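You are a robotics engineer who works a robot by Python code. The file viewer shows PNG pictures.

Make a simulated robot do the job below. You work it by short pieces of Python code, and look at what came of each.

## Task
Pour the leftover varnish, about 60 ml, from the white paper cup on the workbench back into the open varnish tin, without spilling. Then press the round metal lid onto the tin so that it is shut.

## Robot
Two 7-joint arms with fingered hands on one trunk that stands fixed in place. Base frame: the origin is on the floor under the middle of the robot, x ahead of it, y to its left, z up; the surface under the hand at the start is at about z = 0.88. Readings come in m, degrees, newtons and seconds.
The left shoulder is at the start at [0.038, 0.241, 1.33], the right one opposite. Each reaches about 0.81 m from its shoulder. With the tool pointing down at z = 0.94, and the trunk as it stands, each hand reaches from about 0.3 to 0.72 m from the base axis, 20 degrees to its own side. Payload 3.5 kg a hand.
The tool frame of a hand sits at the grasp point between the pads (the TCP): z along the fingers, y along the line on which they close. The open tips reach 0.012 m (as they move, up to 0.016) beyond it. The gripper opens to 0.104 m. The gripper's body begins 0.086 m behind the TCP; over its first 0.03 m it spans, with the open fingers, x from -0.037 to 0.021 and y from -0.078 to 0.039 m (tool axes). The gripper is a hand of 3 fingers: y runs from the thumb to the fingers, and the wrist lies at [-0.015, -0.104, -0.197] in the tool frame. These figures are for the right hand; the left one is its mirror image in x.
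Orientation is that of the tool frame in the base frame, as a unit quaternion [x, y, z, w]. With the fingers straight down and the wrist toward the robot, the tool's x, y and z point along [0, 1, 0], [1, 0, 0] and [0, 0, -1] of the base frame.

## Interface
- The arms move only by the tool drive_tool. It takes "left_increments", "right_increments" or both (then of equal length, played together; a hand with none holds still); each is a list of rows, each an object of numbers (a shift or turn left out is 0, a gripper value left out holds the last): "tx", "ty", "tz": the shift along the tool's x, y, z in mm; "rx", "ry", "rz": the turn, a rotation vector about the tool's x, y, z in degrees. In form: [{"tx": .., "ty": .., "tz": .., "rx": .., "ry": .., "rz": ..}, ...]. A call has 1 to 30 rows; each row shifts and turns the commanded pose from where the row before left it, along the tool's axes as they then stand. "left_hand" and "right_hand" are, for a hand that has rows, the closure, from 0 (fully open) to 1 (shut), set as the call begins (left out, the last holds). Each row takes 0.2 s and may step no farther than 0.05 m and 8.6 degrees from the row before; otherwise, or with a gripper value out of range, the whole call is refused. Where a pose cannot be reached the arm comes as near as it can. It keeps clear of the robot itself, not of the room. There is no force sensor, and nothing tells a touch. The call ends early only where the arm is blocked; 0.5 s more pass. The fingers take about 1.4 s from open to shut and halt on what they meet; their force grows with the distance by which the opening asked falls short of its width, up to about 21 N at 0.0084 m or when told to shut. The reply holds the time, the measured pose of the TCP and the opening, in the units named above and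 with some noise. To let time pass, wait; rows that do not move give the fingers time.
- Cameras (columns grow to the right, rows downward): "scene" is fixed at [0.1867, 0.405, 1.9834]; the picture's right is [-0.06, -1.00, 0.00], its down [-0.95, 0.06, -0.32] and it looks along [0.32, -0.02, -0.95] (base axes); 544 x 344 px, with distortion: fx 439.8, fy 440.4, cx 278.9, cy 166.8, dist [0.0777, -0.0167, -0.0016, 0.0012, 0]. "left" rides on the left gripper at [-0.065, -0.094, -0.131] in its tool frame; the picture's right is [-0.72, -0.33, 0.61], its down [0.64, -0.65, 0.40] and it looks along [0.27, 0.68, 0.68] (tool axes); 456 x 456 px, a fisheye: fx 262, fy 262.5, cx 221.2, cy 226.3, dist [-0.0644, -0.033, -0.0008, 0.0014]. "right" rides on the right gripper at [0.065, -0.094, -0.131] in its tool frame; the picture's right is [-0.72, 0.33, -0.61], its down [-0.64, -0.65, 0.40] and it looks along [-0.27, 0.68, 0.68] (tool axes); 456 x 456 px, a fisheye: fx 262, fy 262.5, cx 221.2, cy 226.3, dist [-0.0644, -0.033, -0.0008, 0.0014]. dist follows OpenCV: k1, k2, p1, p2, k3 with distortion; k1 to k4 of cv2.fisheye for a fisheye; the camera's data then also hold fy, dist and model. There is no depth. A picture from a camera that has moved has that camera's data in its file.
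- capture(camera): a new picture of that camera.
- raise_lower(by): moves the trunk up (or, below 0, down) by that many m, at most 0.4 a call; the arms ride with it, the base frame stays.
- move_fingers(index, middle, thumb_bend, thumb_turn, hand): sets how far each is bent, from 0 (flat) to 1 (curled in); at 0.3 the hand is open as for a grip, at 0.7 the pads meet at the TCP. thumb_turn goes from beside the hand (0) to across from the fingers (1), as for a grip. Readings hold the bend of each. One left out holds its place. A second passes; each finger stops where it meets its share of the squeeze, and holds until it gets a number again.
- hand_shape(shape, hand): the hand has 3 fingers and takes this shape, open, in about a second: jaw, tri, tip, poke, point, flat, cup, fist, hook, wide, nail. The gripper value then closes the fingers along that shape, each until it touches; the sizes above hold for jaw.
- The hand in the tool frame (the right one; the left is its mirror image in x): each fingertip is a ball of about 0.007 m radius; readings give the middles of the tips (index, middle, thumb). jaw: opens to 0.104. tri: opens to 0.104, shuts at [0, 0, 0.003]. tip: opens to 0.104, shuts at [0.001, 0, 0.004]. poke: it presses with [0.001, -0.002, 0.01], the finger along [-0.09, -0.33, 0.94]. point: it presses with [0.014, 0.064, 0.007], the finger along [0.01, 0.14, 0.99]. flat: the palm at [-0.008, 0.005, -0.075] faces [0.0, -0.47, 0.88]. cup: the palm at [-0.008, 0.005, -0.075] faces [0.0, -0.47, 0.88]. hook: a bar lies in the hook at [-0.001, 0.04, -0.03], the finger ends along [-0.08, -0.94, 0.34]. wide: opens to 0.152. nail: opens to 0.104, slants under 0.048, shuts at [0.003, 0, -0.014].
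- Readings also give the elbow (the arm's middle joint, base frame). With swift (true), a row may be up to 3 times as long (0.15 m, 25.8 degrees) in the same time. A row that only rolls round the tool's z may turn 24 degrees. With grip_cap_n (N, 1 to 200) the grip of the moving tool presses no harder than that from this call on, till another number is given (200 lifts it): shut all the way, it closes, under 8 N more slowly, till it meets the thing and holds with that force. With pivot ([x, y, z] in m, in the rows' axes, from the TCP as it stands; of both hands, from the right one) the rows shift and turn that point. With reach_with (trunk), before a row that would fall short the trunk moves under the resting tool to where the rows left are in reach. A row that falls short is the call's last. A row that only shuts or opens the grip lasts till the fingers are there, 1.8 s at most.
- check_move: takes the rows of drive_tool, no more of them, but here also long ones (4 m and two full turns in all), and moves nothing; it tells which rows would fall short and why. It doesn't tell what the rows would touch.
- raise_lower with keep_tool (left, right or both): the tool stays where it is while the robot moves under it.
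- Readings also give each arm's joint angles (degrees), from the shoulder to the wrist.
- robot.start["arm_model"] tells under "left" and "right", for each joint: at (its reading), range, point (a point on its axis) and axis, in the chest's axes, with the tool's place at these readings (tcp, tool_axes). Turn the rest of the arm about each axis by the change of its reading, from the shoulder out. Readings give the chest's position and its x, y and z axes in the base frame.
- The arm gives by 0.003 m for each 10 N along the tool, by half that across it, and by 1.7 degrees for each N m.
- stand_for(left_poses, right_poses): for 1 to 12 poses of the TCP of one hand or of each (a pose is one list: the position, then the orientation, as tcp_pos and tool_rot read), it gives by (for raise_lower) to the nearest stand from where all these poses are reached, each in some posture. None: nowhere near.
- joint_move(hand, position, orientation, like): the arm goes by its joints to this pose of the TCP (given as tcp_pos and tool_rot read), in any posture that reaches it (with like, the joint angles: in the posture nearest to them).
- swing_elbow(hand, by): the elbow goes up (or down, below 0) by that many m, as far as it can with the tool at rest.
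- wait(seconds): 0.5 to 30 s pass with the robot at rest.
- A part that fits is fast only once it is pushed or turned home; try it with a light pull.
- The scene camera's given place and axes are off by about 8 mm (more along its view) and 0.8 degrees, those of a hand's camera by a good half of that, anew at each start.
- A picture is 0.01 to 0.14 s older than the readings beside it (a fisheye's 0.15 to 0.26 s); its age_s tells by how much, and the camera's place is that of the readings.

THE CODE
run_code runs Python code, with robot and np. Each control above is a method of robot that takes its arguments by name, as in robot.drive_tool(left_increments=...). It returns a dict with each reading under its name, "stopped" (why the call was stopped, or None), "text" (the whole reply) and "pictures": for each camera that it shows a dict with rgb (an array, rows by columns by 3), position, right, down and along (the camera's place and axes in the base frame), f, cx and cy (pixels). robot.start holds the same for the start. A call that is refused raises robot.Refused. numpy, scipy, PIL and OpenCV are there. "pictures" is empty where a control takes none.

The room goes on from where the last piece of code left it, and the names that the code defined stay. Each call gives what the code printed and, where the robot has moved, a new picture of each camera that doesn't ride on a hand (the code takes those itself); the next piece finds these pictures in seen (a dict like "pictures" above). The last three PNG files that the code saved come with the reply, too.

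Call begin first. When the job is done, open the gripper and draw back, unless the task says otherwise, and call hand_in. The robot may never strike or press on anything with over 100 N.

Request:
begin()

```text
The code runs in /workdir/runs/start0.
clock: 0.0
left_tcp_pos: [0.3598, 0.3863, 1.3096]
left_tool_rot: [0.707, 0.707, 0.0, 0.0]
left_finger_gap: 0.1035
left_shape: jaw
left_bend: [0.3, 0.3, 0.3, 0.97]
left_fingertips: [[-0.0054, 0.0579, 0.0027], [0.0115, 0.0591, 0.0045], [0.0014, -0.0587, 0.0015]]
left_joint angles: [27.1, 98.0, 10.0, 123.9, 95.0, -83.3, 35.2]
left_elbow: [0.0418, 0.5374, 1.3832]
right_tcp_pos: [0.5265, 0.0179, 1.301]
right_tool_rot: [0.707, 0.707, 0.0, 0.0]
right_finger_gap: 0.1036
right_shape: jaw
right_bend: [0.3, 0.3, 0.3, 0.97]
right_fingertips: [[0.0065, 0.0579, 0.003], [-0.0116, 0.0597, 0.0041], [0.0002, -0.0589, 0.0018]]
right_joint angles: [117.3, 7.5, -91.2, 78.8, -101.7, 84.9, -108.1]
right_elbow: [0.311, -0.2508, 1.4562]
trunk travel left (down, up): [-0.425, 0.329]
chest position: [0.0183, -0.0005, 1.3313]
chest axes: [[0.9988, 0.0, -0.0494], [0.0, 1.0, 0.0], [0.0494, 0.0, 0.9988]]
at 0 s; pictures: scene
```

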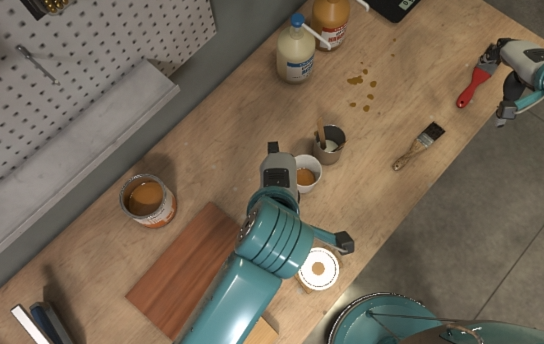

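```python
from PIL import Image
import cv2, json
print({k:(v if k not in('pictures','text') else '...') for k,v in robot.start.items()})
def save(p,name,s=2):
    im=Image.fromarray(p['rgb']); im=im.resize((im.width*s,im.height*s),Image.LANCZOS); im.save(name)
for c in ['scene','left','right']:
    r=robot.capture(camera=c); p=r['pictures'][c]
    print({k:v for k,v in p.items() if k!='rgb'})
    save(p,c+'.png',3 if c=='scene' else 2)
```

```text
{'stopped': None, 'text': '...', 'clock': 0.0, 'left_tcp_pos': [0.3598, 0.3863, 1.3096], 'left_tool_rot': [0.707, 0.707, 0.0, 0.0], 'left_finger_gap': 0.1035, 'left_shape': 'jaw', 'left_bend': [0.3, 0.3, 0.3, 0.97], 'left_fingertips': [[-0.0054, 0.0579, 0.0027], [0.0115, 0.0591, 0.0045], [0.0014, -0.0587, 0.0015]], 'left_joint angles': [27.1, 98.0, 10.0, 123.9, 95.0, -83.3, 35.2], 'left_elbow': [0.0418, 0.5374, 1.3832], 'right_tcp_pos': [0.5265, 0.0179, 1.301], 'right_tool_rot': [0.707, 0.707, 0.0, 0.0], 'right_finger_gap': 0.1036, 'right_shape': 'jaw', 'right_bend': [0.3, 0.3, 0.3, 0.97], 'right_fingertips': [[0.0065, 0.0579, 0.003], [-0.0116, 0.0597, 0.0041], [0.0002, -0.0589, 0.0018]], 'right_joint angles': [117.3, 7.5, -91.2, 78.8, -101.7, 84.9, -108.1], 'right_elbow': [0.311, -0.2508, 1.4562], 'trunk travel left (down, up)': [-0.425, 0.329], 'chest position': [0.0183, -0.0005, 1.3313], 'chest axes': [[0.9988, 0.0, -0.0494], [0.0, 1.0, 0.0], [0.0494, 0.0, 0.9988]], 'pictures': '...', 'arm_model': {'left': {'at': [27.11, 98.0, 10.01, 123.87, 94.96, -83.32, 35.16], 'range': [[-66.0, 170.0], [-23.0, 147.0], [-147.0, 147.0], [2.0, 144.0], [-164.0, 164.0], [-115.0, 115.0], [-172.0, 172.0]], 'point': [[0.02, 0.1735, 0.0], [0.02, 0.2405, 0.0], [0.0143, 0.3301, 0.0112], [0.0238, 0.5385, 0.0547], [0.0973, 0.5108, 0.1056], [0.2294,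 0.4025, 0.1872], [0.2646, 0.4025, 0.1449]], 'axis': [[0.0, -1.0, 0.0], [0.8901, 0.0, 0.4557], [0.0634, -0.9903, -0.1239], [0.5991, 0.1371, -0.7889], [-0.698, 0.572, -0.4307], [-0.4425, -0.8175, -0.3686], [-0.6404, 0.0003, 0.7681]], 'slides': [False, False, False, False, False, False, False], 'tcp': [0.3434, 0.3873, -0.0047], 'tool_axes': [[0.0002, 1.0, -0.0002], [0.9988, -0.0002, 0.0492], [0.0492, -0.0002, -0.9988]]}, 'right': {'at': [117.28, 7.53, -91.15, 78.76, -101.7, 84.9, -108.11], 'range': [[-66.0, 170.0], [-23.0, 147.0], [-147.0, 147.0], [2.0, 144.0], [-164.0, 164.0], [-115.0, 115.0], [-172.0, 172.0]], 'point': [[0.02, -0.1735, 0.0], [0.02, -0.2405, 0.0], [0.0997, -0.2524, 0.0411], [0.2894, -0.2516, 0.1382], [0.3398, -0.1765, 0.1624], [0.3956, 0.0027, 0.187], [0.4309, 0.0027, 0.1448]], 'axis': [[0.0, -1.0, 0.0], [0.4583, 0.0, -0.8888], [0.8811, -0.131, 0.4544], [-0.4559, 0.0199, 0.8898], [0.2951, 0.9466, 0.13], [-0.7298, 0.3111, -0.6088], [0.6405, -0.0003, -0.768]], 'slides': [False, False, False, False, False, False, False], 'tcp': [0.5097, 0.0178, -0.0049], 'tool_axes': [[0.0003, 1.0, -0.0001], [0.9988, -0.0003, 0.0493], [0.0493, -0.0001, -0.9988]]}}}
{'position': array([0.1867, 0.405 , 1.9834]), 'right': array([-0.0581, -0.9983,  0.    ]), 'down': array([-0.9464,  0.055 , -0.3182]), 'along': array([ 0.3177, -0.0185, -0.948 ]), 'f': 439.8, 'cx': 278.9, 'cy': 166.8, 'fy': 440.4, 'dist': array([ 0.0777, -0.0167, -0.0016,  0.0012,  0.    ]), 'model': 'radial', 'age_s': 0.1}
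{'position': array([0.2675, 0.3229, 1.4403]), 'right': array([-0.3275, -0.7195, -0.6124]), 'down': array([-0.6525,  0.641 , -0.4041]), 'along': array([ 0.6834,  0.2673, -0.6794]), 'f': 262.0, 'cx': 221.2, 'cy': 226.3, 'fy': 262.5, 'dist': array([-0.0644, -0.033 , -0.0008,  0.0014]), 'model': 'fisheye', 'age_s': 0.163}
{'position': array([0.4327, 0.0827, 1.4321]), 'right': array([ 0.3275, -0.7187,  0.6134]), 'down': array([-0.6527, -0.6415, -0.4031]), 'along': array([ 0.6832, -0.2684, -0.6791]), 'f': 262.0, 'cx': 221.2, 'cy': 226.3, 'fy': 262.5, 'dist': array([-0.0644, -0.033 , -0.0008,  0.0014]), 'model': 'fisheye', 'age_s': 0.226}
at 0 s; pictures: scene.png, left.png, right.png
```

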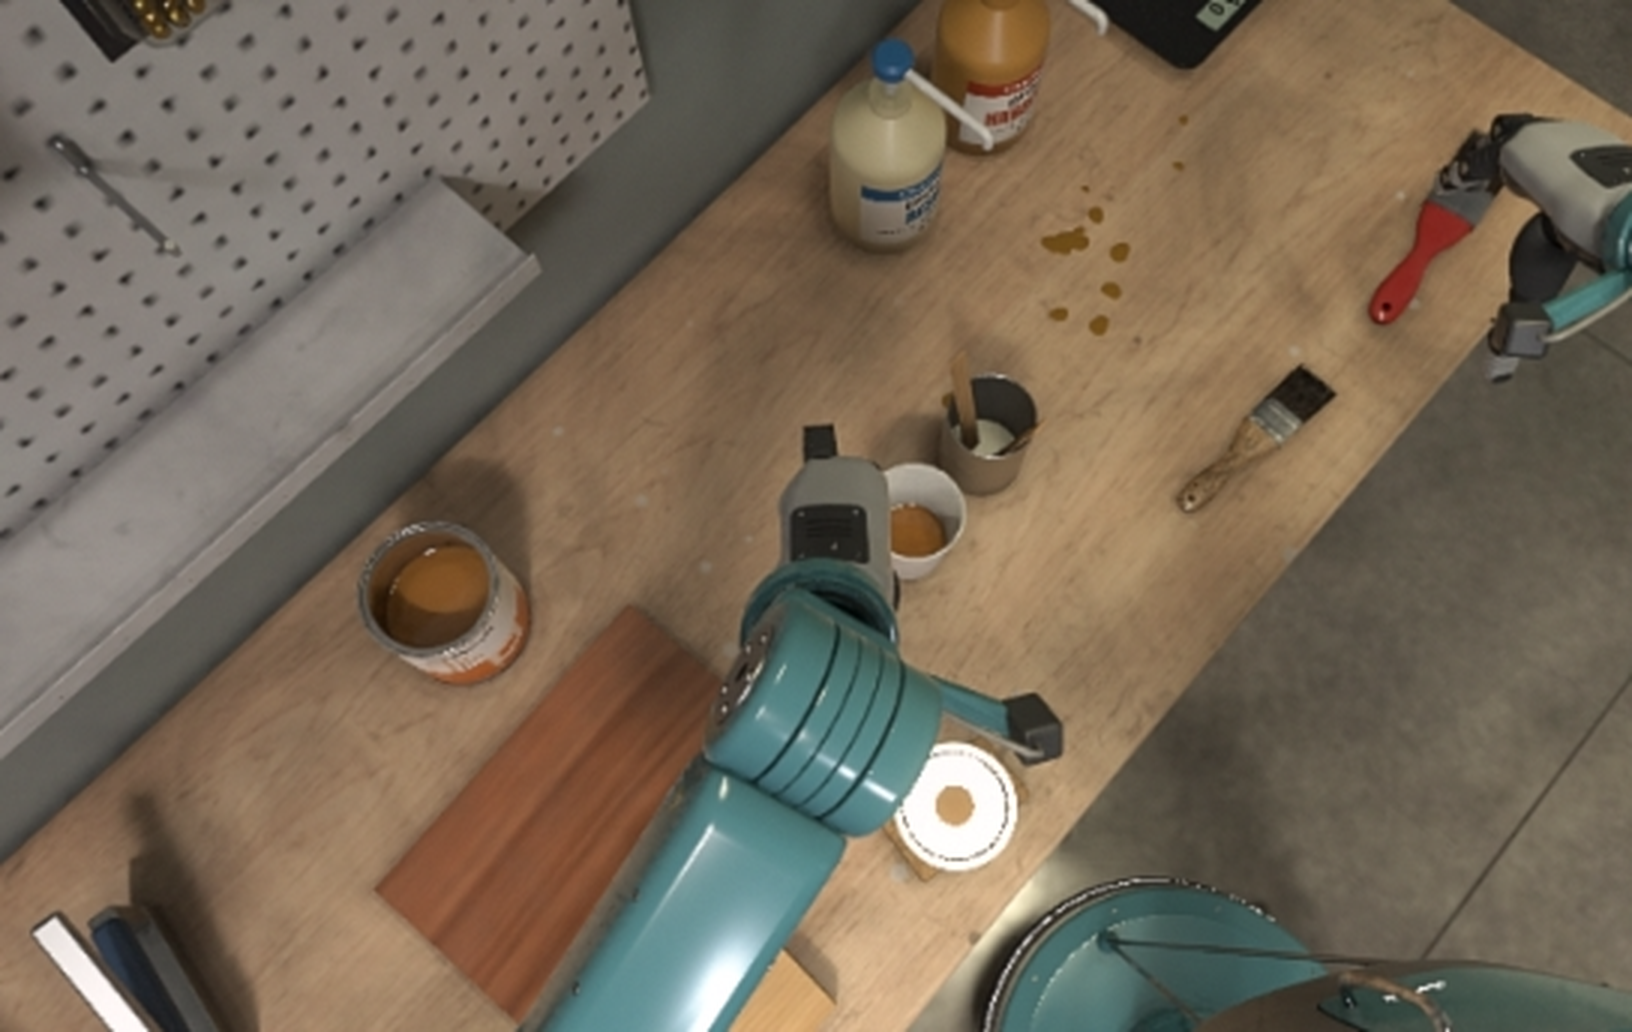

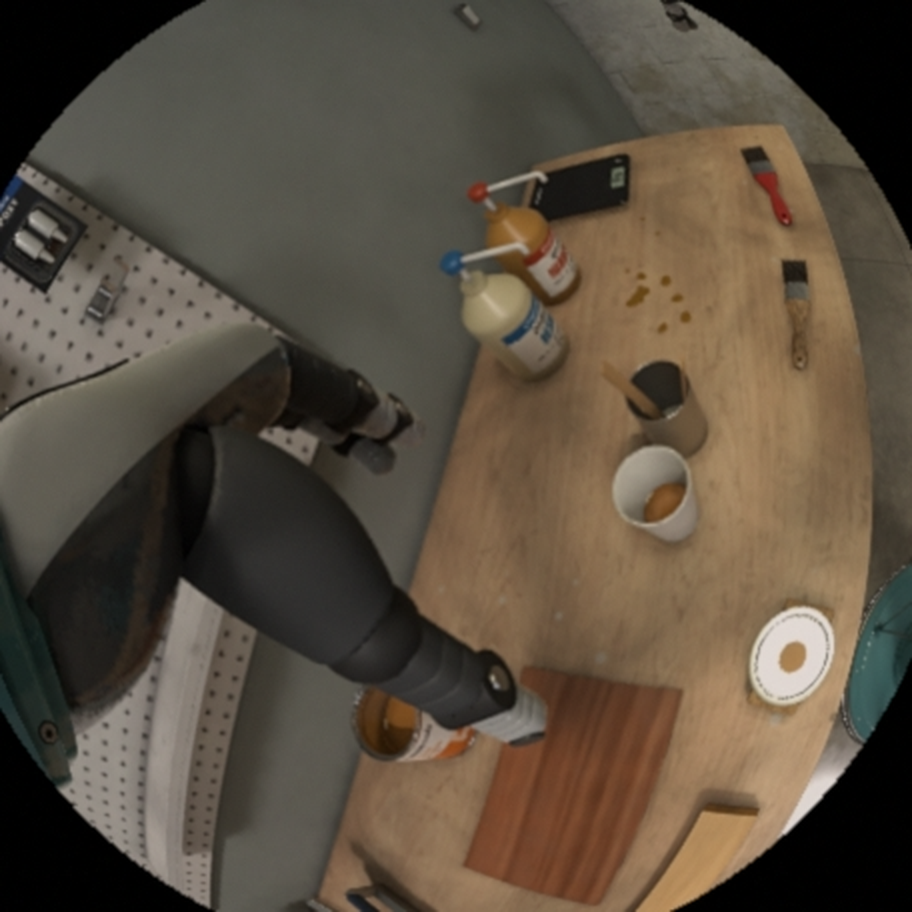

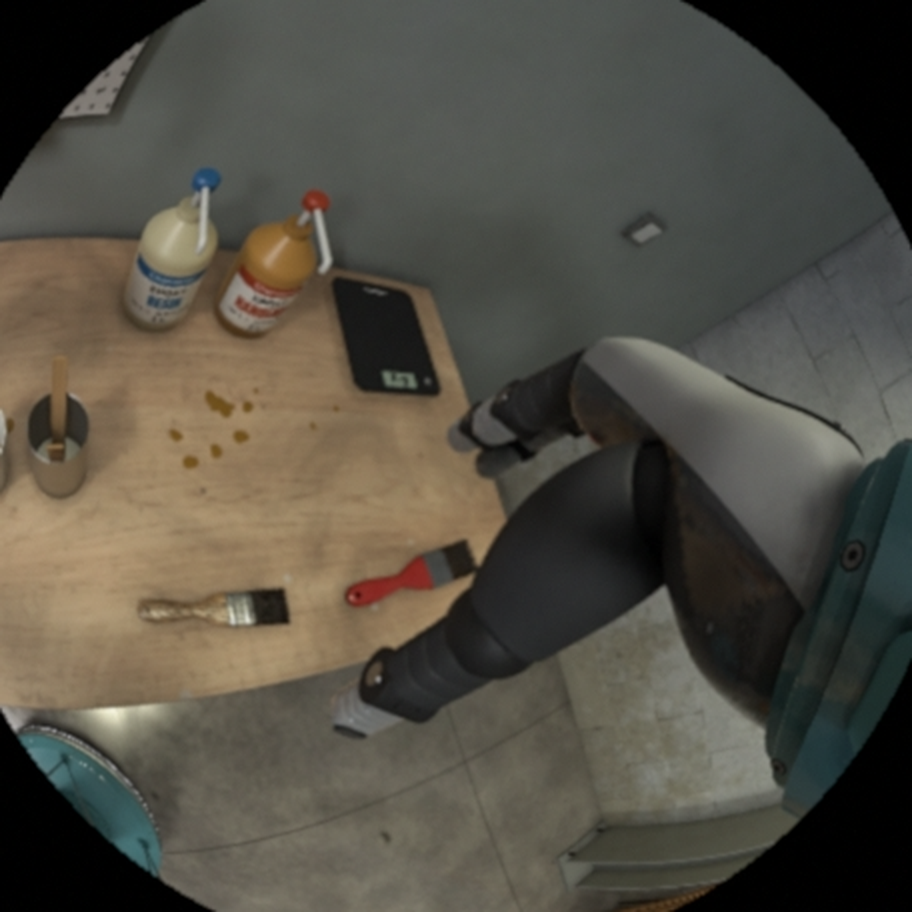

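```python
from scipy.spatial.transform import Rotation as Rot
np.set_printoptions(precision=4,suppress=True)
def Kof(p): return np.array([[p['f'],0,p['cx']],[0,p.get('fy',p['f']),p['cy']],[0,0,1.]])
def Rof(p):
    R=np.array([p['right'],p['down'],p['along']],float).T
    u,_,vt=np.linalg.svd(R); return u@vt
def ray(p,uv):
    uv=np.array(uv,float).reshape(-1,1,2)
    if p['model']=='fisheye': n=cv2.fisheye.undistortPoints(uv,Kof(p),np.array(p['dist'],float))
    else: n=cv2.undistortPoints(uv,Kof(p),np.array(p['dist'],float))
    n=n.reshape(-1,2); d=np.c_[n,np.ones(len(n))]@Rof(p).T
    d/=np.linalg.norm(d,axis=1)[:,None]
    return d.squeeze()
def onz(p,uv,z):
    d=np.atleast_2d(ray(p,uv)); o=np.array(p['position']); t=(z-o[2])/d[:,2]
    return (o+d*t[:,None]).squeeze()
def proj(p,X):
    X=np.atleast_2d(np.array(X,float)); c=(X-np.array(p['position']))@Rof(p)
    if p['model']=='fisheye':
        r=np.hypot(c[:,0],c[:,1]); th=np.arctan2(r,c[:,2]); k=p['dist']
        td=th*(1+k[0]*th**2+k[1]*th**4+k[2]*th**6+k[3]*th**8)
        s=td/np.maximum(r,1e-9)
        return np.c_[p['f']*c[:,0]*s+p['cx'],p['fy']*c[:,1]*s+p['cy']].squeeze()
    uv,_=cv2.projectPoints(c,np.zeros(3),np.zeros(3),Kof(p),np.array(p['dist'],float))
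    return uv.reshape(-1,2).squeeze()
def tri(obs):
    A=np.zeros((3,3));b=np.zeros(3)
    for p,uv in obs:
        d=ray(p,uv);M=np.eye(3)-np.outer(d,d);A+=M;b+=M@np.array(p['position'])
    X=np.linalg.solve(A,b)
    return X,[np.round(proj(p,X)-np.array(uv),1) for p,uv in obs]
P={}
def cap(c,name=None):
    p=robot.capture(camera=c)['pictures'][c]
    if name: P[name]=p
    return p
def crop(p,box,name,s=6,pts=None,grid=True):
    x0,y0,x1,y1=[int(v) for v in box]
    im=cv2.resize(p['rgb'][y0:y1,x0:x1],None,fx=s,fy=s,interpolation=cv2.INTER_CUBIC)
    im=np.ascontiguousarray(im)
    if grid:
        for x in range((x0//10+1)*10,x1,10):
            X=int((x-x0+.5)*s); cv2.line(im,(X,0),(X,8),(255,255,0),1); cv2.putText(im,str(x),(X-12,20),0,0.35,(255,255,0),1)
        for y in range((y0//10+1)*10,y1,10):
            Y=int((y-y0+.5)*s); cv2.line(im,(0,Y),(8,Y),(255,255,0),1); cv2.putText(im,str(y),(10,Y+4),0,0.35,(255,255,0),1)
    if pts is not None:
        for q in np.atleast_2d(pts):
            if np.all(np.isfinite(q)): cv2.circle(im,(int((q[0]-x0+.5)*s),int((q[1]-y0+.5)*s)),1,(0,255,0),-1)
    if name: Image.fromarray(im).save(name)
    return im
S=cap('scene','s0');L=cap('left','l0');Rr=cap('right','r0')
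print('lid',tri([(S,(954/3-.33,805/3-.33)),(L,(792/2-.25,656/2-.25))]))
print('cup top',tri([(S,(912/3-.33,516/3-.33)),(L,(652/2-.25,487/2-.25))]))
print('board corner',tri([(S,(632/3-.33,605/3-.33)),(L,(524/2-.25,668/2-.25))]))
print('board corner',tri([(S,(376/3-.33,890/3-.33)),(L,(466/2-.25,864/2-.25))]))
print('drop',tri([(S,(1099/3-.33,325/3-.33)),(L,(686/2-.25,317/2-.25)),(Rr,(191/2-.25,462/2-.25))]))
print('drop',tri([(S,(1058/3-.33,314/3-.33)),(L,(662/2-.25,328/2-.25)),(Rr,(176/2-.25,435/2-.25))]))
print('tin top',tri([(S,(428/3-.33,588/3-.33)),(L,(388/2-.25,722/2-.25))]))
print('other cup',tri([(S,(990/3-.33,416/3-.33)),(L,(659/2-.25,390/2-.25)),(Rr,(58/2,424/2))]))
for uv in [(0,866),(920,0),(1632,130),(1050,850),(1490,340),(535,262),(0,755),(440,180),(650,97)]:
    print(uv,onz(S,np.array(uv)/3,0.88))
crop(S,(100,130,370,310),'a.png',5)
crop(L,(280,160,440,380),'b.png',5)
```

```text
lid (array([0.2804, 0.3084, 0.9616]), [array([1.4, 1. ]), array([-1.8,  0.2])])
cup top (array([0.5133, 0.3251, 0.9615]), [array([ 0.1, -0.1]), array([-0.1,  0.2])])
board corner (array([0.4622, 0.5634, 0.9016]), [array([-0.5,  2.1]), array([-0.6, -2.1])])
board corner (array([0.2467, 0.7625, 0.8925]), [array([0.5, 2.5]), array([-1.3, -1.4])])
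drop (array([0.7013, 0.1374, 0.8944]), [array([0.3, 1.5]), array([0. , 0.2]), array([ 1.1, -1.6])])
drop (array([0.7153, 0.1729, 0.8933]), [array([0.2, 1.5]), array([0.3, 0.4]), array([ 1.2, -1.9])])
tin top (array([0.4576, 0.705 , 0.996 ]), [array([-0.7,  3.5]), array([-1. , -3.1])])
other cup (array([0.5835, 0.2553, 0.984 ]), [array([1. , 1.5]), array([-0.9,  0.4]), array([ 0.9, -1.3])])
(0, 866) [0.2917 1.0581 0.88  ]
(920, 0) [1.0758 0.2703 0.88  ]
(1632, 130) [ 0.8786 -0.3841  0.88  ]
(1050, 850) [0.2503 0.2294 0.88  ]
(1490, 340) [ 0.6738 -0.2125  0.88  ]
(535, 262) [0.8064 0.6509 0.88  ]
(0, 755) [0.3787 1.0712 0.88  ]
(440, 180) [0.8977 0.7409 0.88  ]
(650, 97) [0.9795 0.541  0.88  ]
at 0 s; pictures: a.png, b.png
```

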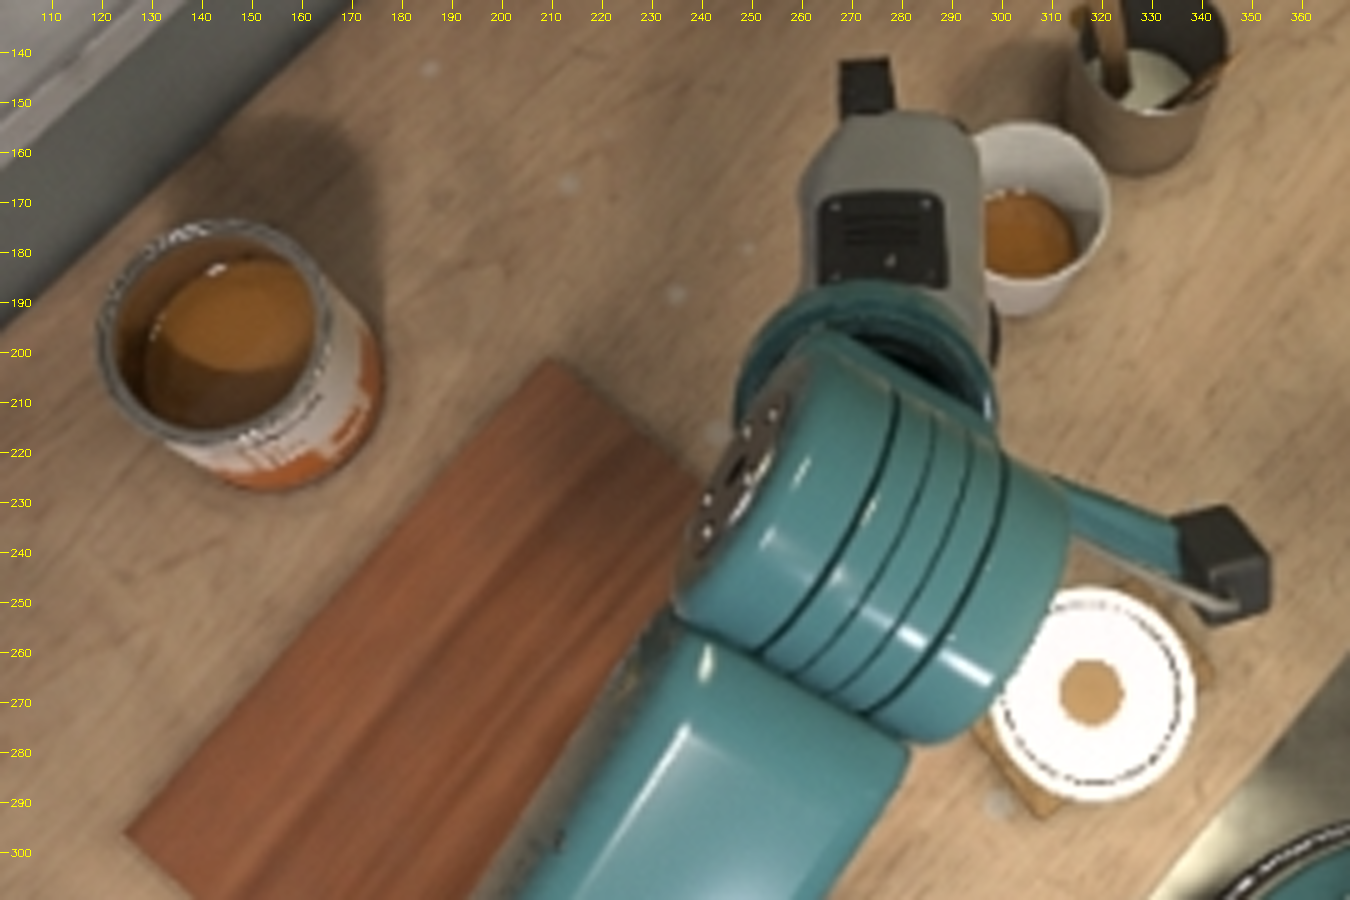

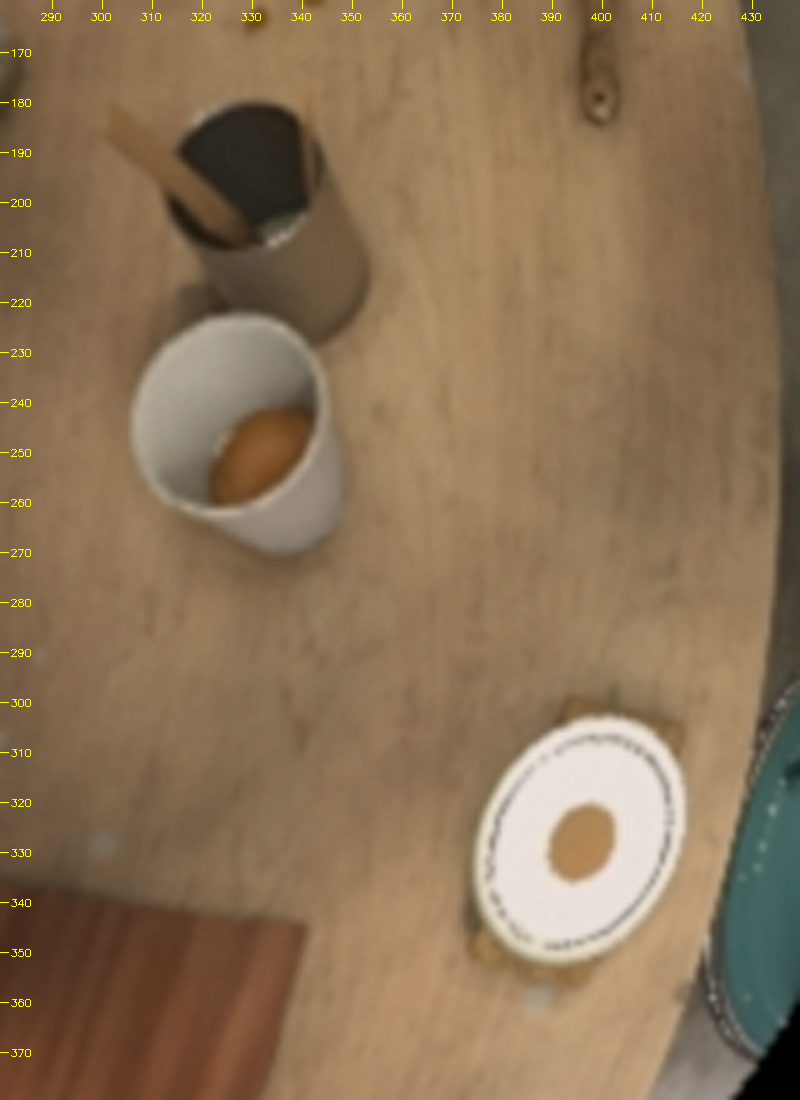

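```python
ST={'r':robot.start}
def upd(r):
    ST['r']=r; return r
def pose(h='left',r=None):
    r=r or ST['r']
    return np.array(r[h+'_tcp_pos'],float),Rot.from_quat(r[h+'_tool_rot']).as_matrix()
CMD={'left':pose('left'),'right':pose('right')}
def rows_from(p0,R0,poses):
    rows=[]
    for p,R in poses:
        t=R0.T@(p-p0)*1000; rv=Rot.from_matrix(R0.T@R).as_rotvec(degrees=True)
        rows.append(dict(tx=float(t[0]),ty=float(t[1]),tz=float(t[2]),rx=float(rv[0]),ry=float(rv[1]),rz=float(rv[2])))
        p0,R0=p,R
    return rows
def interp(p0,R0,p1,R1,step=0.03,rstep=6,ease=False):
    rv=Rot.from_matrix(R0.T@R1).as_rotvec()
    n=max(1,int(np.ceil(max(np.linalg.norm(p1-p0)/step,np.degrees(np.linalg.norm(rv))/rstep)*(1.57 if ease else 1))))
    ss=np.arange(1,n+1)/n
    if ease: ss=(1-np.cos(np.pi*ss))/2
    return [(p0+(p1-p0)*s,R0@Rot.from_rotvec(rv*s).as_matrix()) for s in ss]
def report(h='left'):
    r=ST['r'];p,R=pose(h);pc,Rc=CMD[h]
    print(h,'t',r['clock'],'pos',p,'err mm',np.round((p-pc)*1000,1),'rot err',np.round(Rot.from_matrix(R@Rc.T).as_rotvec(degrees=True),2),'gap',r[h+'_finger_gap'],'J',r[h+'_joint angles'],'elb',r[h+'_elbow'],'stopped',r['stopped'])
def play(poses,h='left',quiet=False,**kw):
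    for i in range(0,len(poses),30):
        ch=poses[i:i+30]
        rows=rows_from(*CMD[h],ch)
        r=upd(robot.drive_tool(**{h+'_increments':rows},**kw))
        CMD[h]=ch[-1]
        if r['stopped']:
            print('STOPPED',r['text']); report(h); CMD[h]=pose(h); return False
    if not quiet: report(h)
    return True
def goto(p=None,R=None,h='left',step=0.03,rstep=6,ease=False,**kw):
    p0,R0=CMD[h]
    p=p0 if p is None else np.array(p,float); R=R0 if R is None else R
    return play(interp(p0,R0,p,R,step,rstep,ease),h,**kw)
def check(poses,h='left'):
    r=robot.check_move(**{h+'_increments':rows_from(*CMD[h],poses)}); print(r['text']); return r
def Rz(a): return Rot.from_euler('z',a,degrees=True).as_matrix()
def Rax(ax,a): ax=np.array(ax,float); return Rot.from_rotvec(ax/np.linalg.norm(ax)*np.radians(a)).as_matrix()
RD=np.array([[0,1,0],[1,0,0],[0,0,-1.]]).T
def cap(c,name=None):
    r=robot.capture(camera=c); p=r['pictures'][c]
    if c+'_tcp_pos' in r: p['tcp']=pose(c,r)
    elif c in('left','right'): p['tcp']=pose(c)
    if name: P[name]=p
    return p
print(robot.capture(camera='left')['text'])
P['l0']['tcp']=pose('left');P['r0']['tcp']=pose('right')
check([(np.array([0.30,0.60,1.28]),Rz(30)@RD)])
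```

```text
taken
every row is in reach
left fingertips at the last pose, as now bent (base frame): [[0.354, 0.625, 1.277], [0.346, 0.64, 1.276], [0.25, 0.572, 1.278]]
at 0 s; pictures: scene
```

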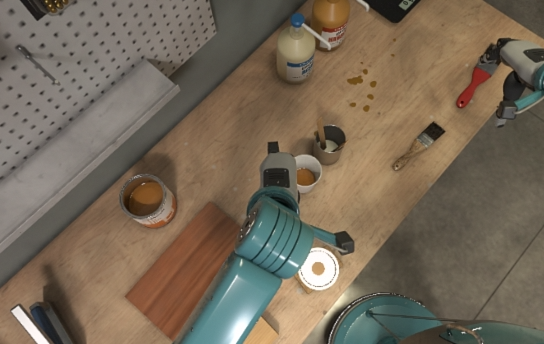

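```python
print('peg corner',tri([(S,(650/3,97/3)),(Rr,(113/2,116/2))]))
def plane(p,a,b):
    n=np.cross(ray(p,a),ray(p,b));n/=np.linalg.norm(n);return n,n@p['position']
n,d=plane(L,(228/2,615/2),(186/2,878/2))
for uv in [(540,268),(0,757)]:
    dd=ray(S,np.array(uv)/3);t=(d-n@S['position'])/(n@dd);print(S['position']+t*dd)
crop(L,(40,260,260,456),'b.png',5)
```

```text
peg corner (array([0.8096, 0.513 , 1.1123]), [array([-0.2,  1.2]), array([ 0.9, -0.6])])
[0.6125 0.5725 1.2173]
[0.3198 0.8704 1.2123]
at 0 s; pictures: b.png
```

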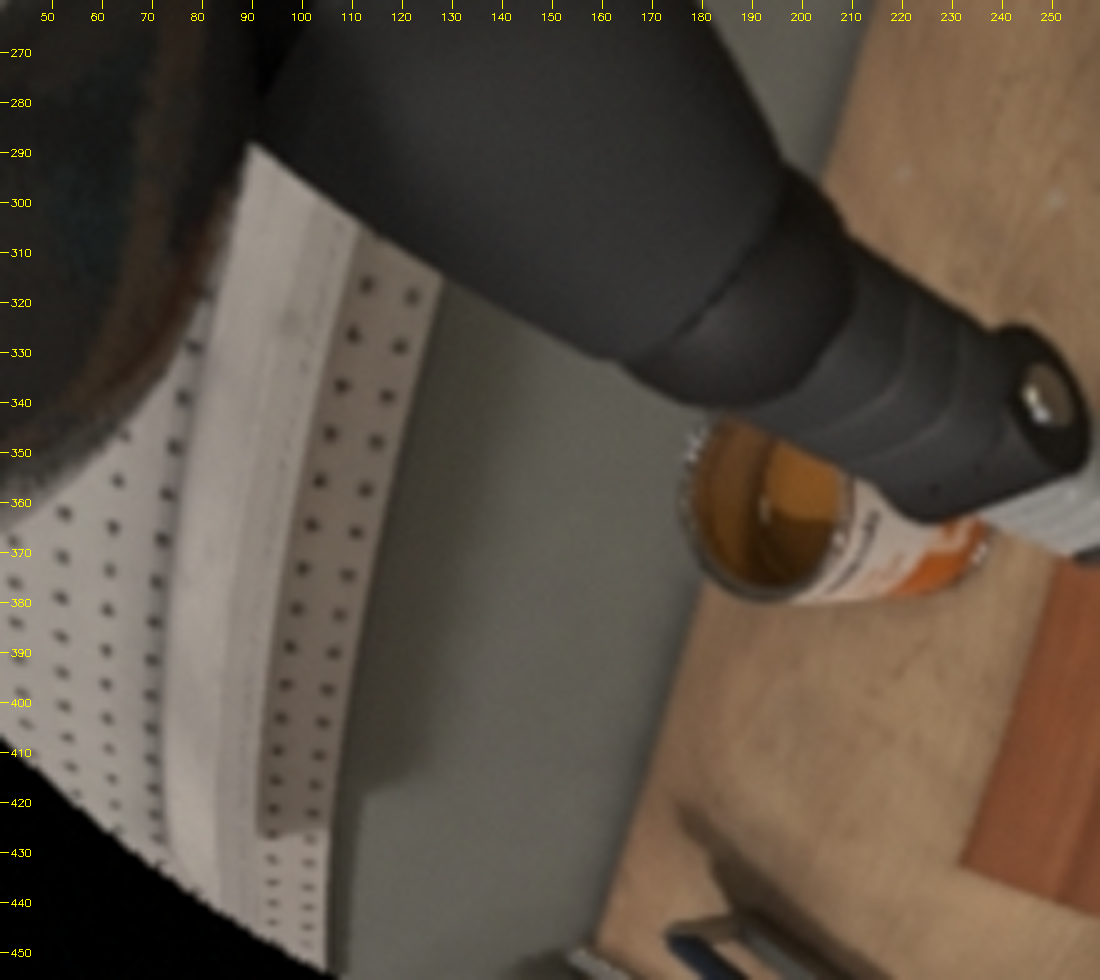

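```python
goto([0.30,0.60,1.25],Rz(60)@RD)
robot.wait(seconds=0.5)
p=cap('left','l1');save(p,'a.png')
goto([0.33,0.66,1.12],Rz(80)@RD)
robot.wait(seconds=0.5)
p=cap('left','l2');save(p,'b.png')
p=cap('scene','s1');save(p,'c.png',3)
```

```text
left t 2.5 pos [0.2989 0.6007 1.2512] err mm [-1.1  0.7  1.2] rot err [-0.41  0.23 -0.02] gap 0.1037 J [-11.0, 70.9, 56.0, 114.9, 48.8, -115.9, 48.9] elb [0.0372, 0.5336, 1.2552] stopped None
left t 4.6 pos [0.3314 0.6605 1.1201] err mm [1.4 0.5 0.1] rot err [ 0.1  -0.12  0.13] gap 0.1037 J [-20.0, 71.3, 37.1, 101.7, 38.4, -96.7, 72.8] elb [0.0288, 0.5343, 1.2488] stopped None
at 5 s; pictures: scene, a.png, b.png, c.png
```

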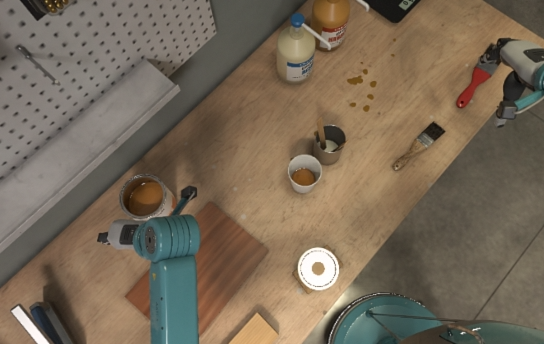

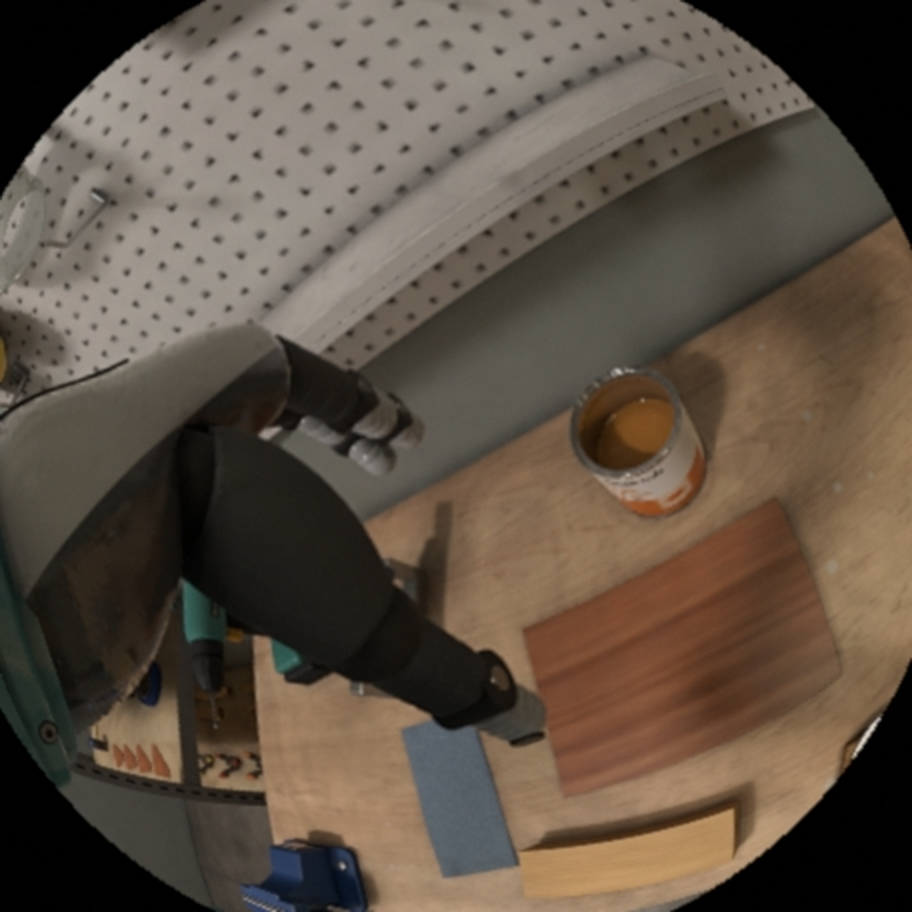

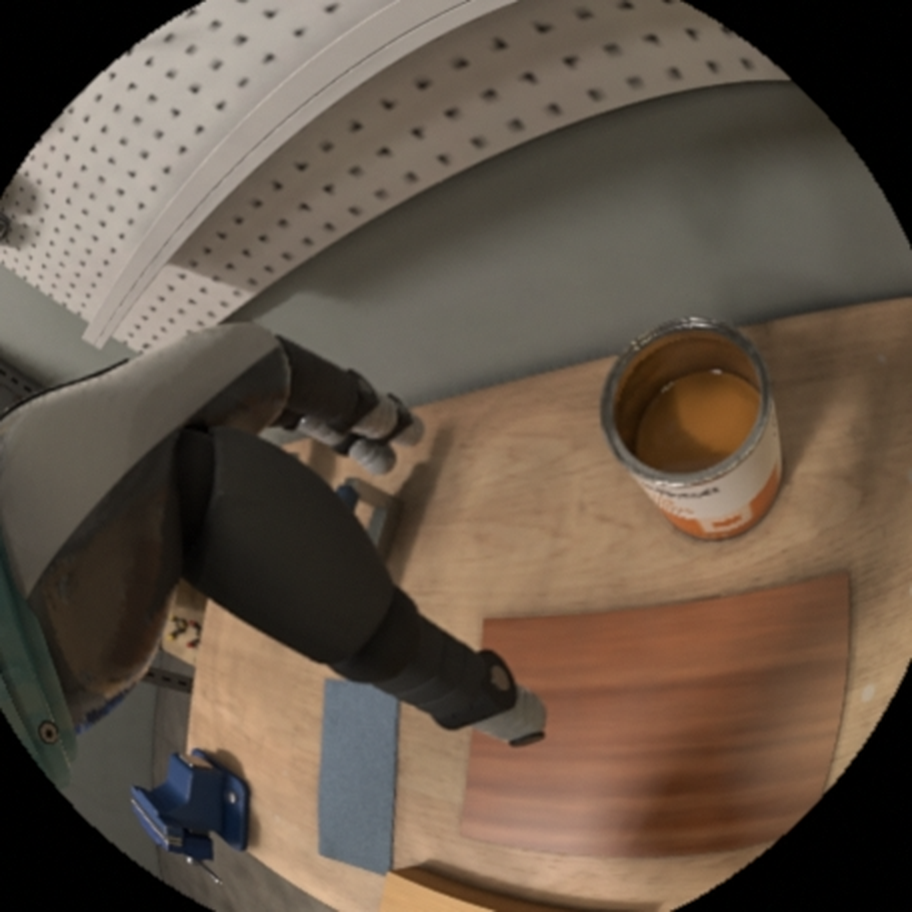

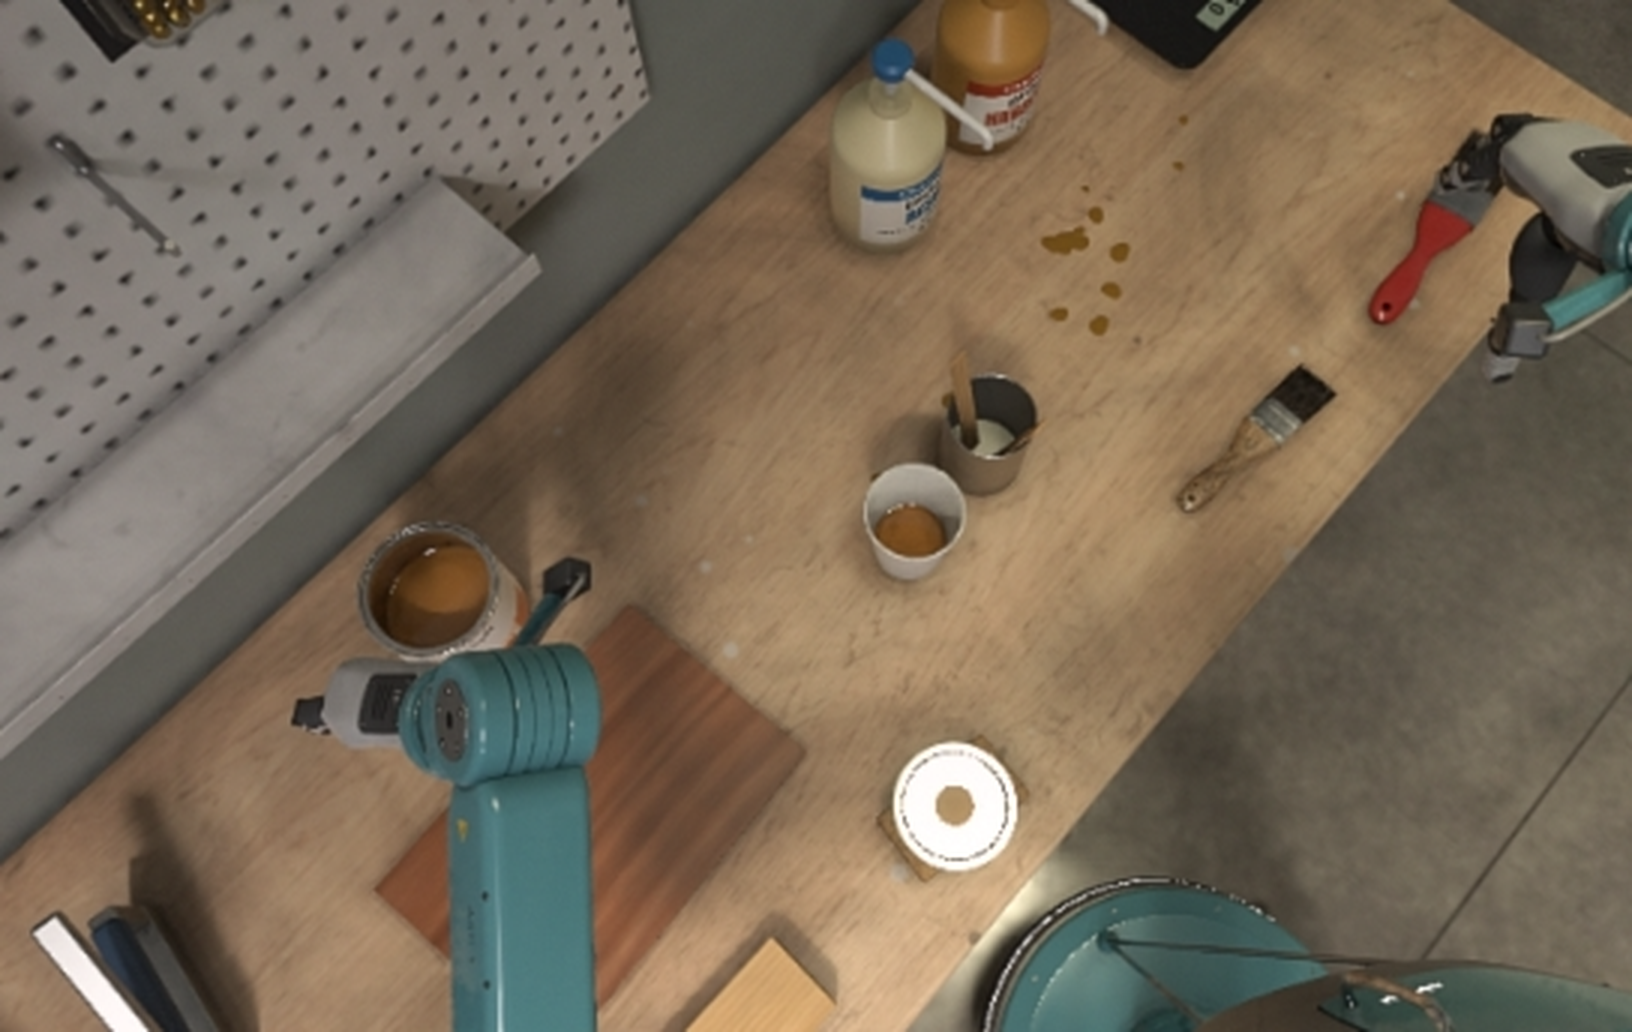

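```python
goto([0.36,0.62,1.08],Rz(50)@RD)
robot.wait(seconds=0.5)
p=cap('left','l3');save(p,'a.png')
goto([0.40,0.47,1.08],Rz(5)@RD)
robot.wait(seconds=0.5)
p=cap('left','l4');save(p,'b.png')
goto([0.27,0.44,1.03],Rz(-15)@RD)
robot.wait(seconds=0.5)
p=cap('left','l5');save(p,'c.png')
```

```text
left t 6.5 pos [0.3618 0.62   1.0792] err mm [ 1.8  0.  -0.8] rot err [ 0.07 -0.15 -0.13] gap 0.1037 J [-25.4, 66.1, 38.3, 105.4, 43.3, -78.0, 49.8] elb [0.0083, 0.5254, 1.2268] stopped None
left t 9.1 pos [0.4019 0.4706 1.0793] err mm [ 1.9  0.6 -0.7] rot err [0.31 0.34 0.11] gap 0.1037 J [-23.7, 72.4, 27.9, 116.5, 60.9, -63.5, 25.2] elb [0.0268, 0.5326, 1.2513] stopped None
left t 11.0 pos [0.2729 0.4418 1.0286] err mm [ 2.9  1.8 -1.4] rot err [ 0.09  0.07 -0.11] gap 0.1037 J [-45.6, 43.9, 49.5, 130.1, 71.2, -65.8, -14.5] elb [-0.0979, 0.4658, 1.1807] stopped None
at 12 s; pictures: scene, a.png, b.png, c.png
```

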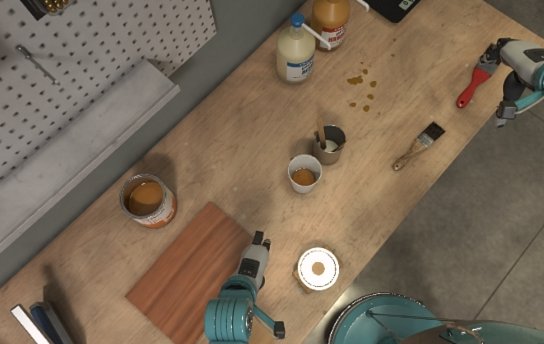

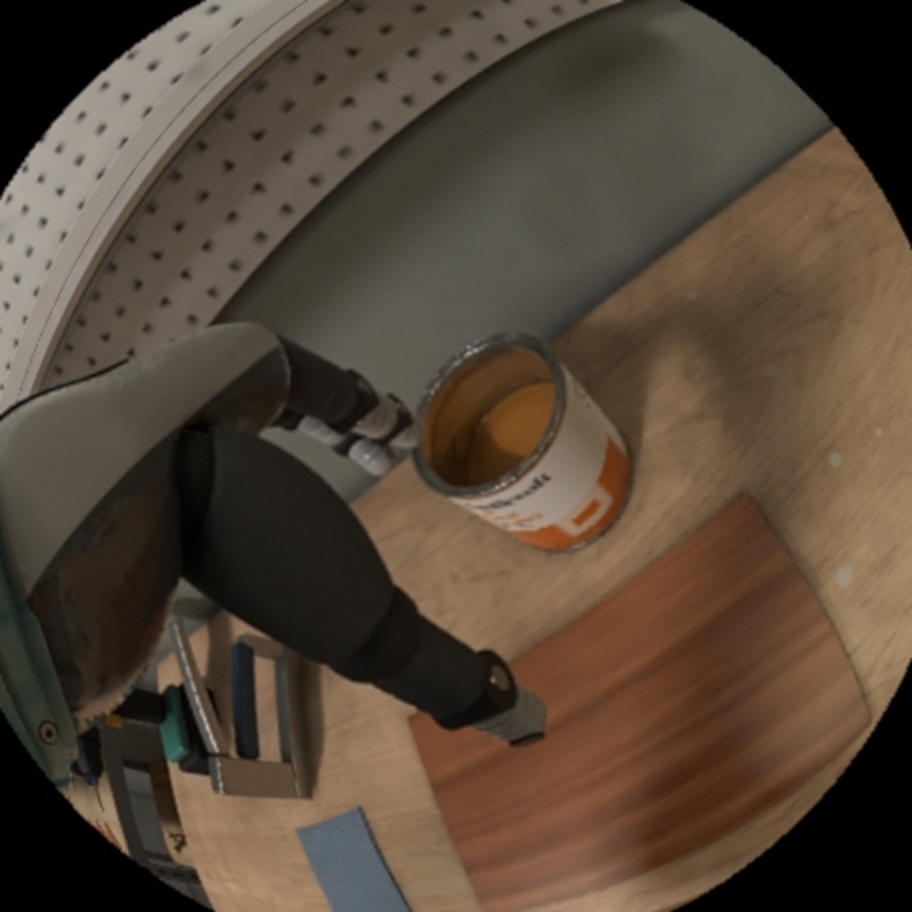

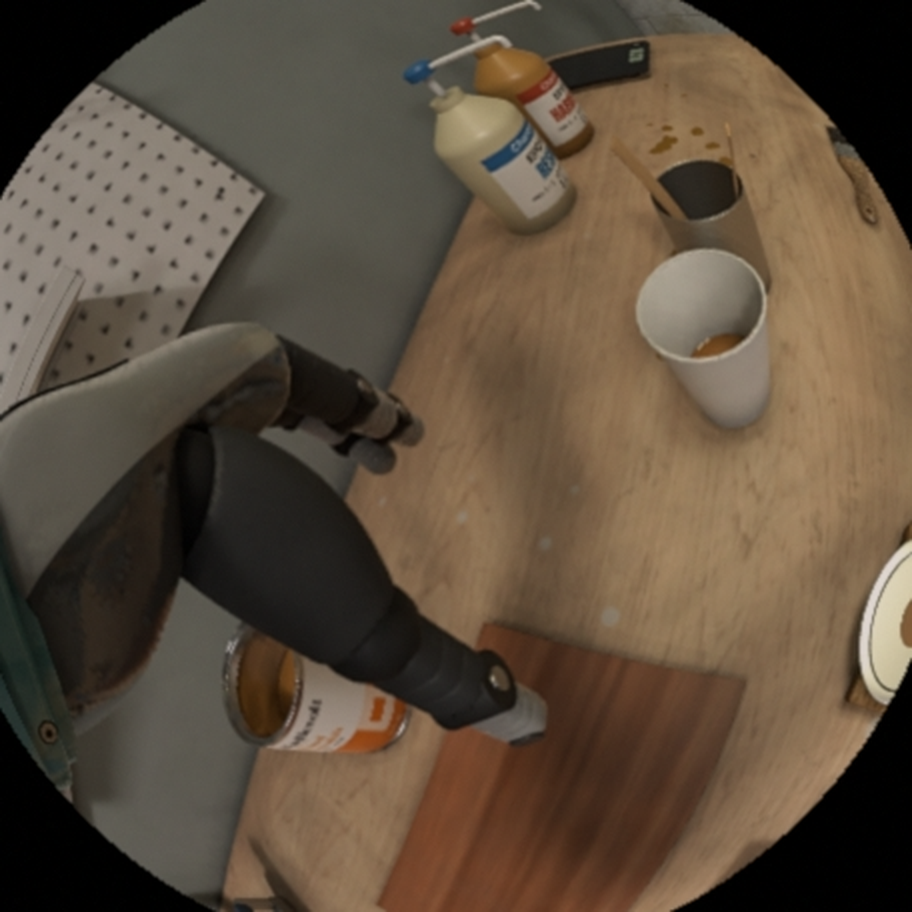

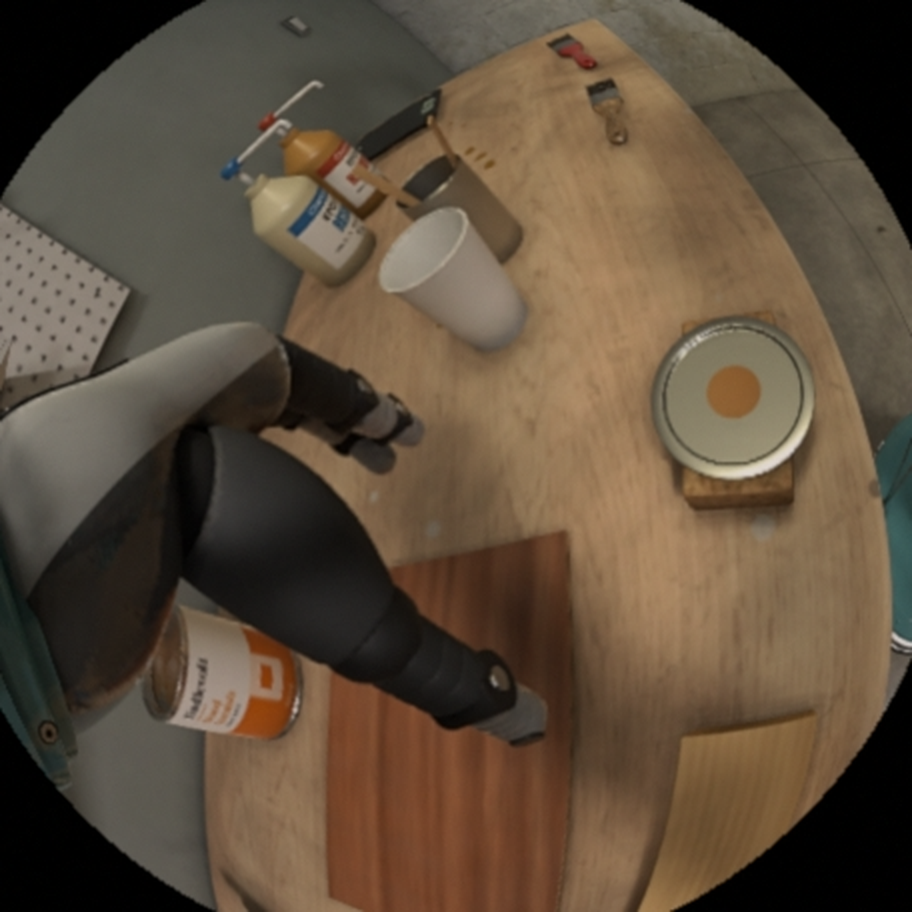

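```python
goto([0.27,0.40,0.99],Rz(-35)@RD)
robot.wait(seconds=0.5)
p=cap('left','l6');save(p,'a.png')
goto([0.33,0.42,1.06],Rz(10)@RD)
goto([0.36,0.38,1.06],Rz(20)@RD)
robot.wait(seconds=0.5)
p=cap('left','l7');save(p,'b.png')
crop(P['l5'],(300,130,440,290),'c.png',7)
```

```text
left t 12.8 pos [0.2704 0.4014 0.9887] err mm [ 0.4  1.4 -1.3] rot err [-0.31  0.1   0.13] gap 0.1037 J [-45.2, 48.2, 38.8, 125.9, 78.6, -60.8, -33.9] elb [-0.0885, 0.4789, 1.187] stopped None
left t 15.4 pos [0.3312 0.4202 1.0604] err mm [1.2 0.2 0.4] rot err [-0.16 -0.01  0.07] gap 0.1037 J [-29.1, 52.9, 34.7, 136.6, 47.1, -77.8, 30.2] elb [-0.0335, 0.4922, 1.1732] stopped None
left t 16.2 pos [0.3615 0.3807 1.0581] err mm [ 1.5  0.7 -1.9] rot err [-0.12  0.23  0.11] gap 0.1037 J [-10.6, 60.8, 9.9, 138.0, 35.9, -86.6, 54.5] elb [0.0303, 0.5079, 1.1845] stopped None
at 17 s; pictures: scene, a.png, b.png, c.png
```

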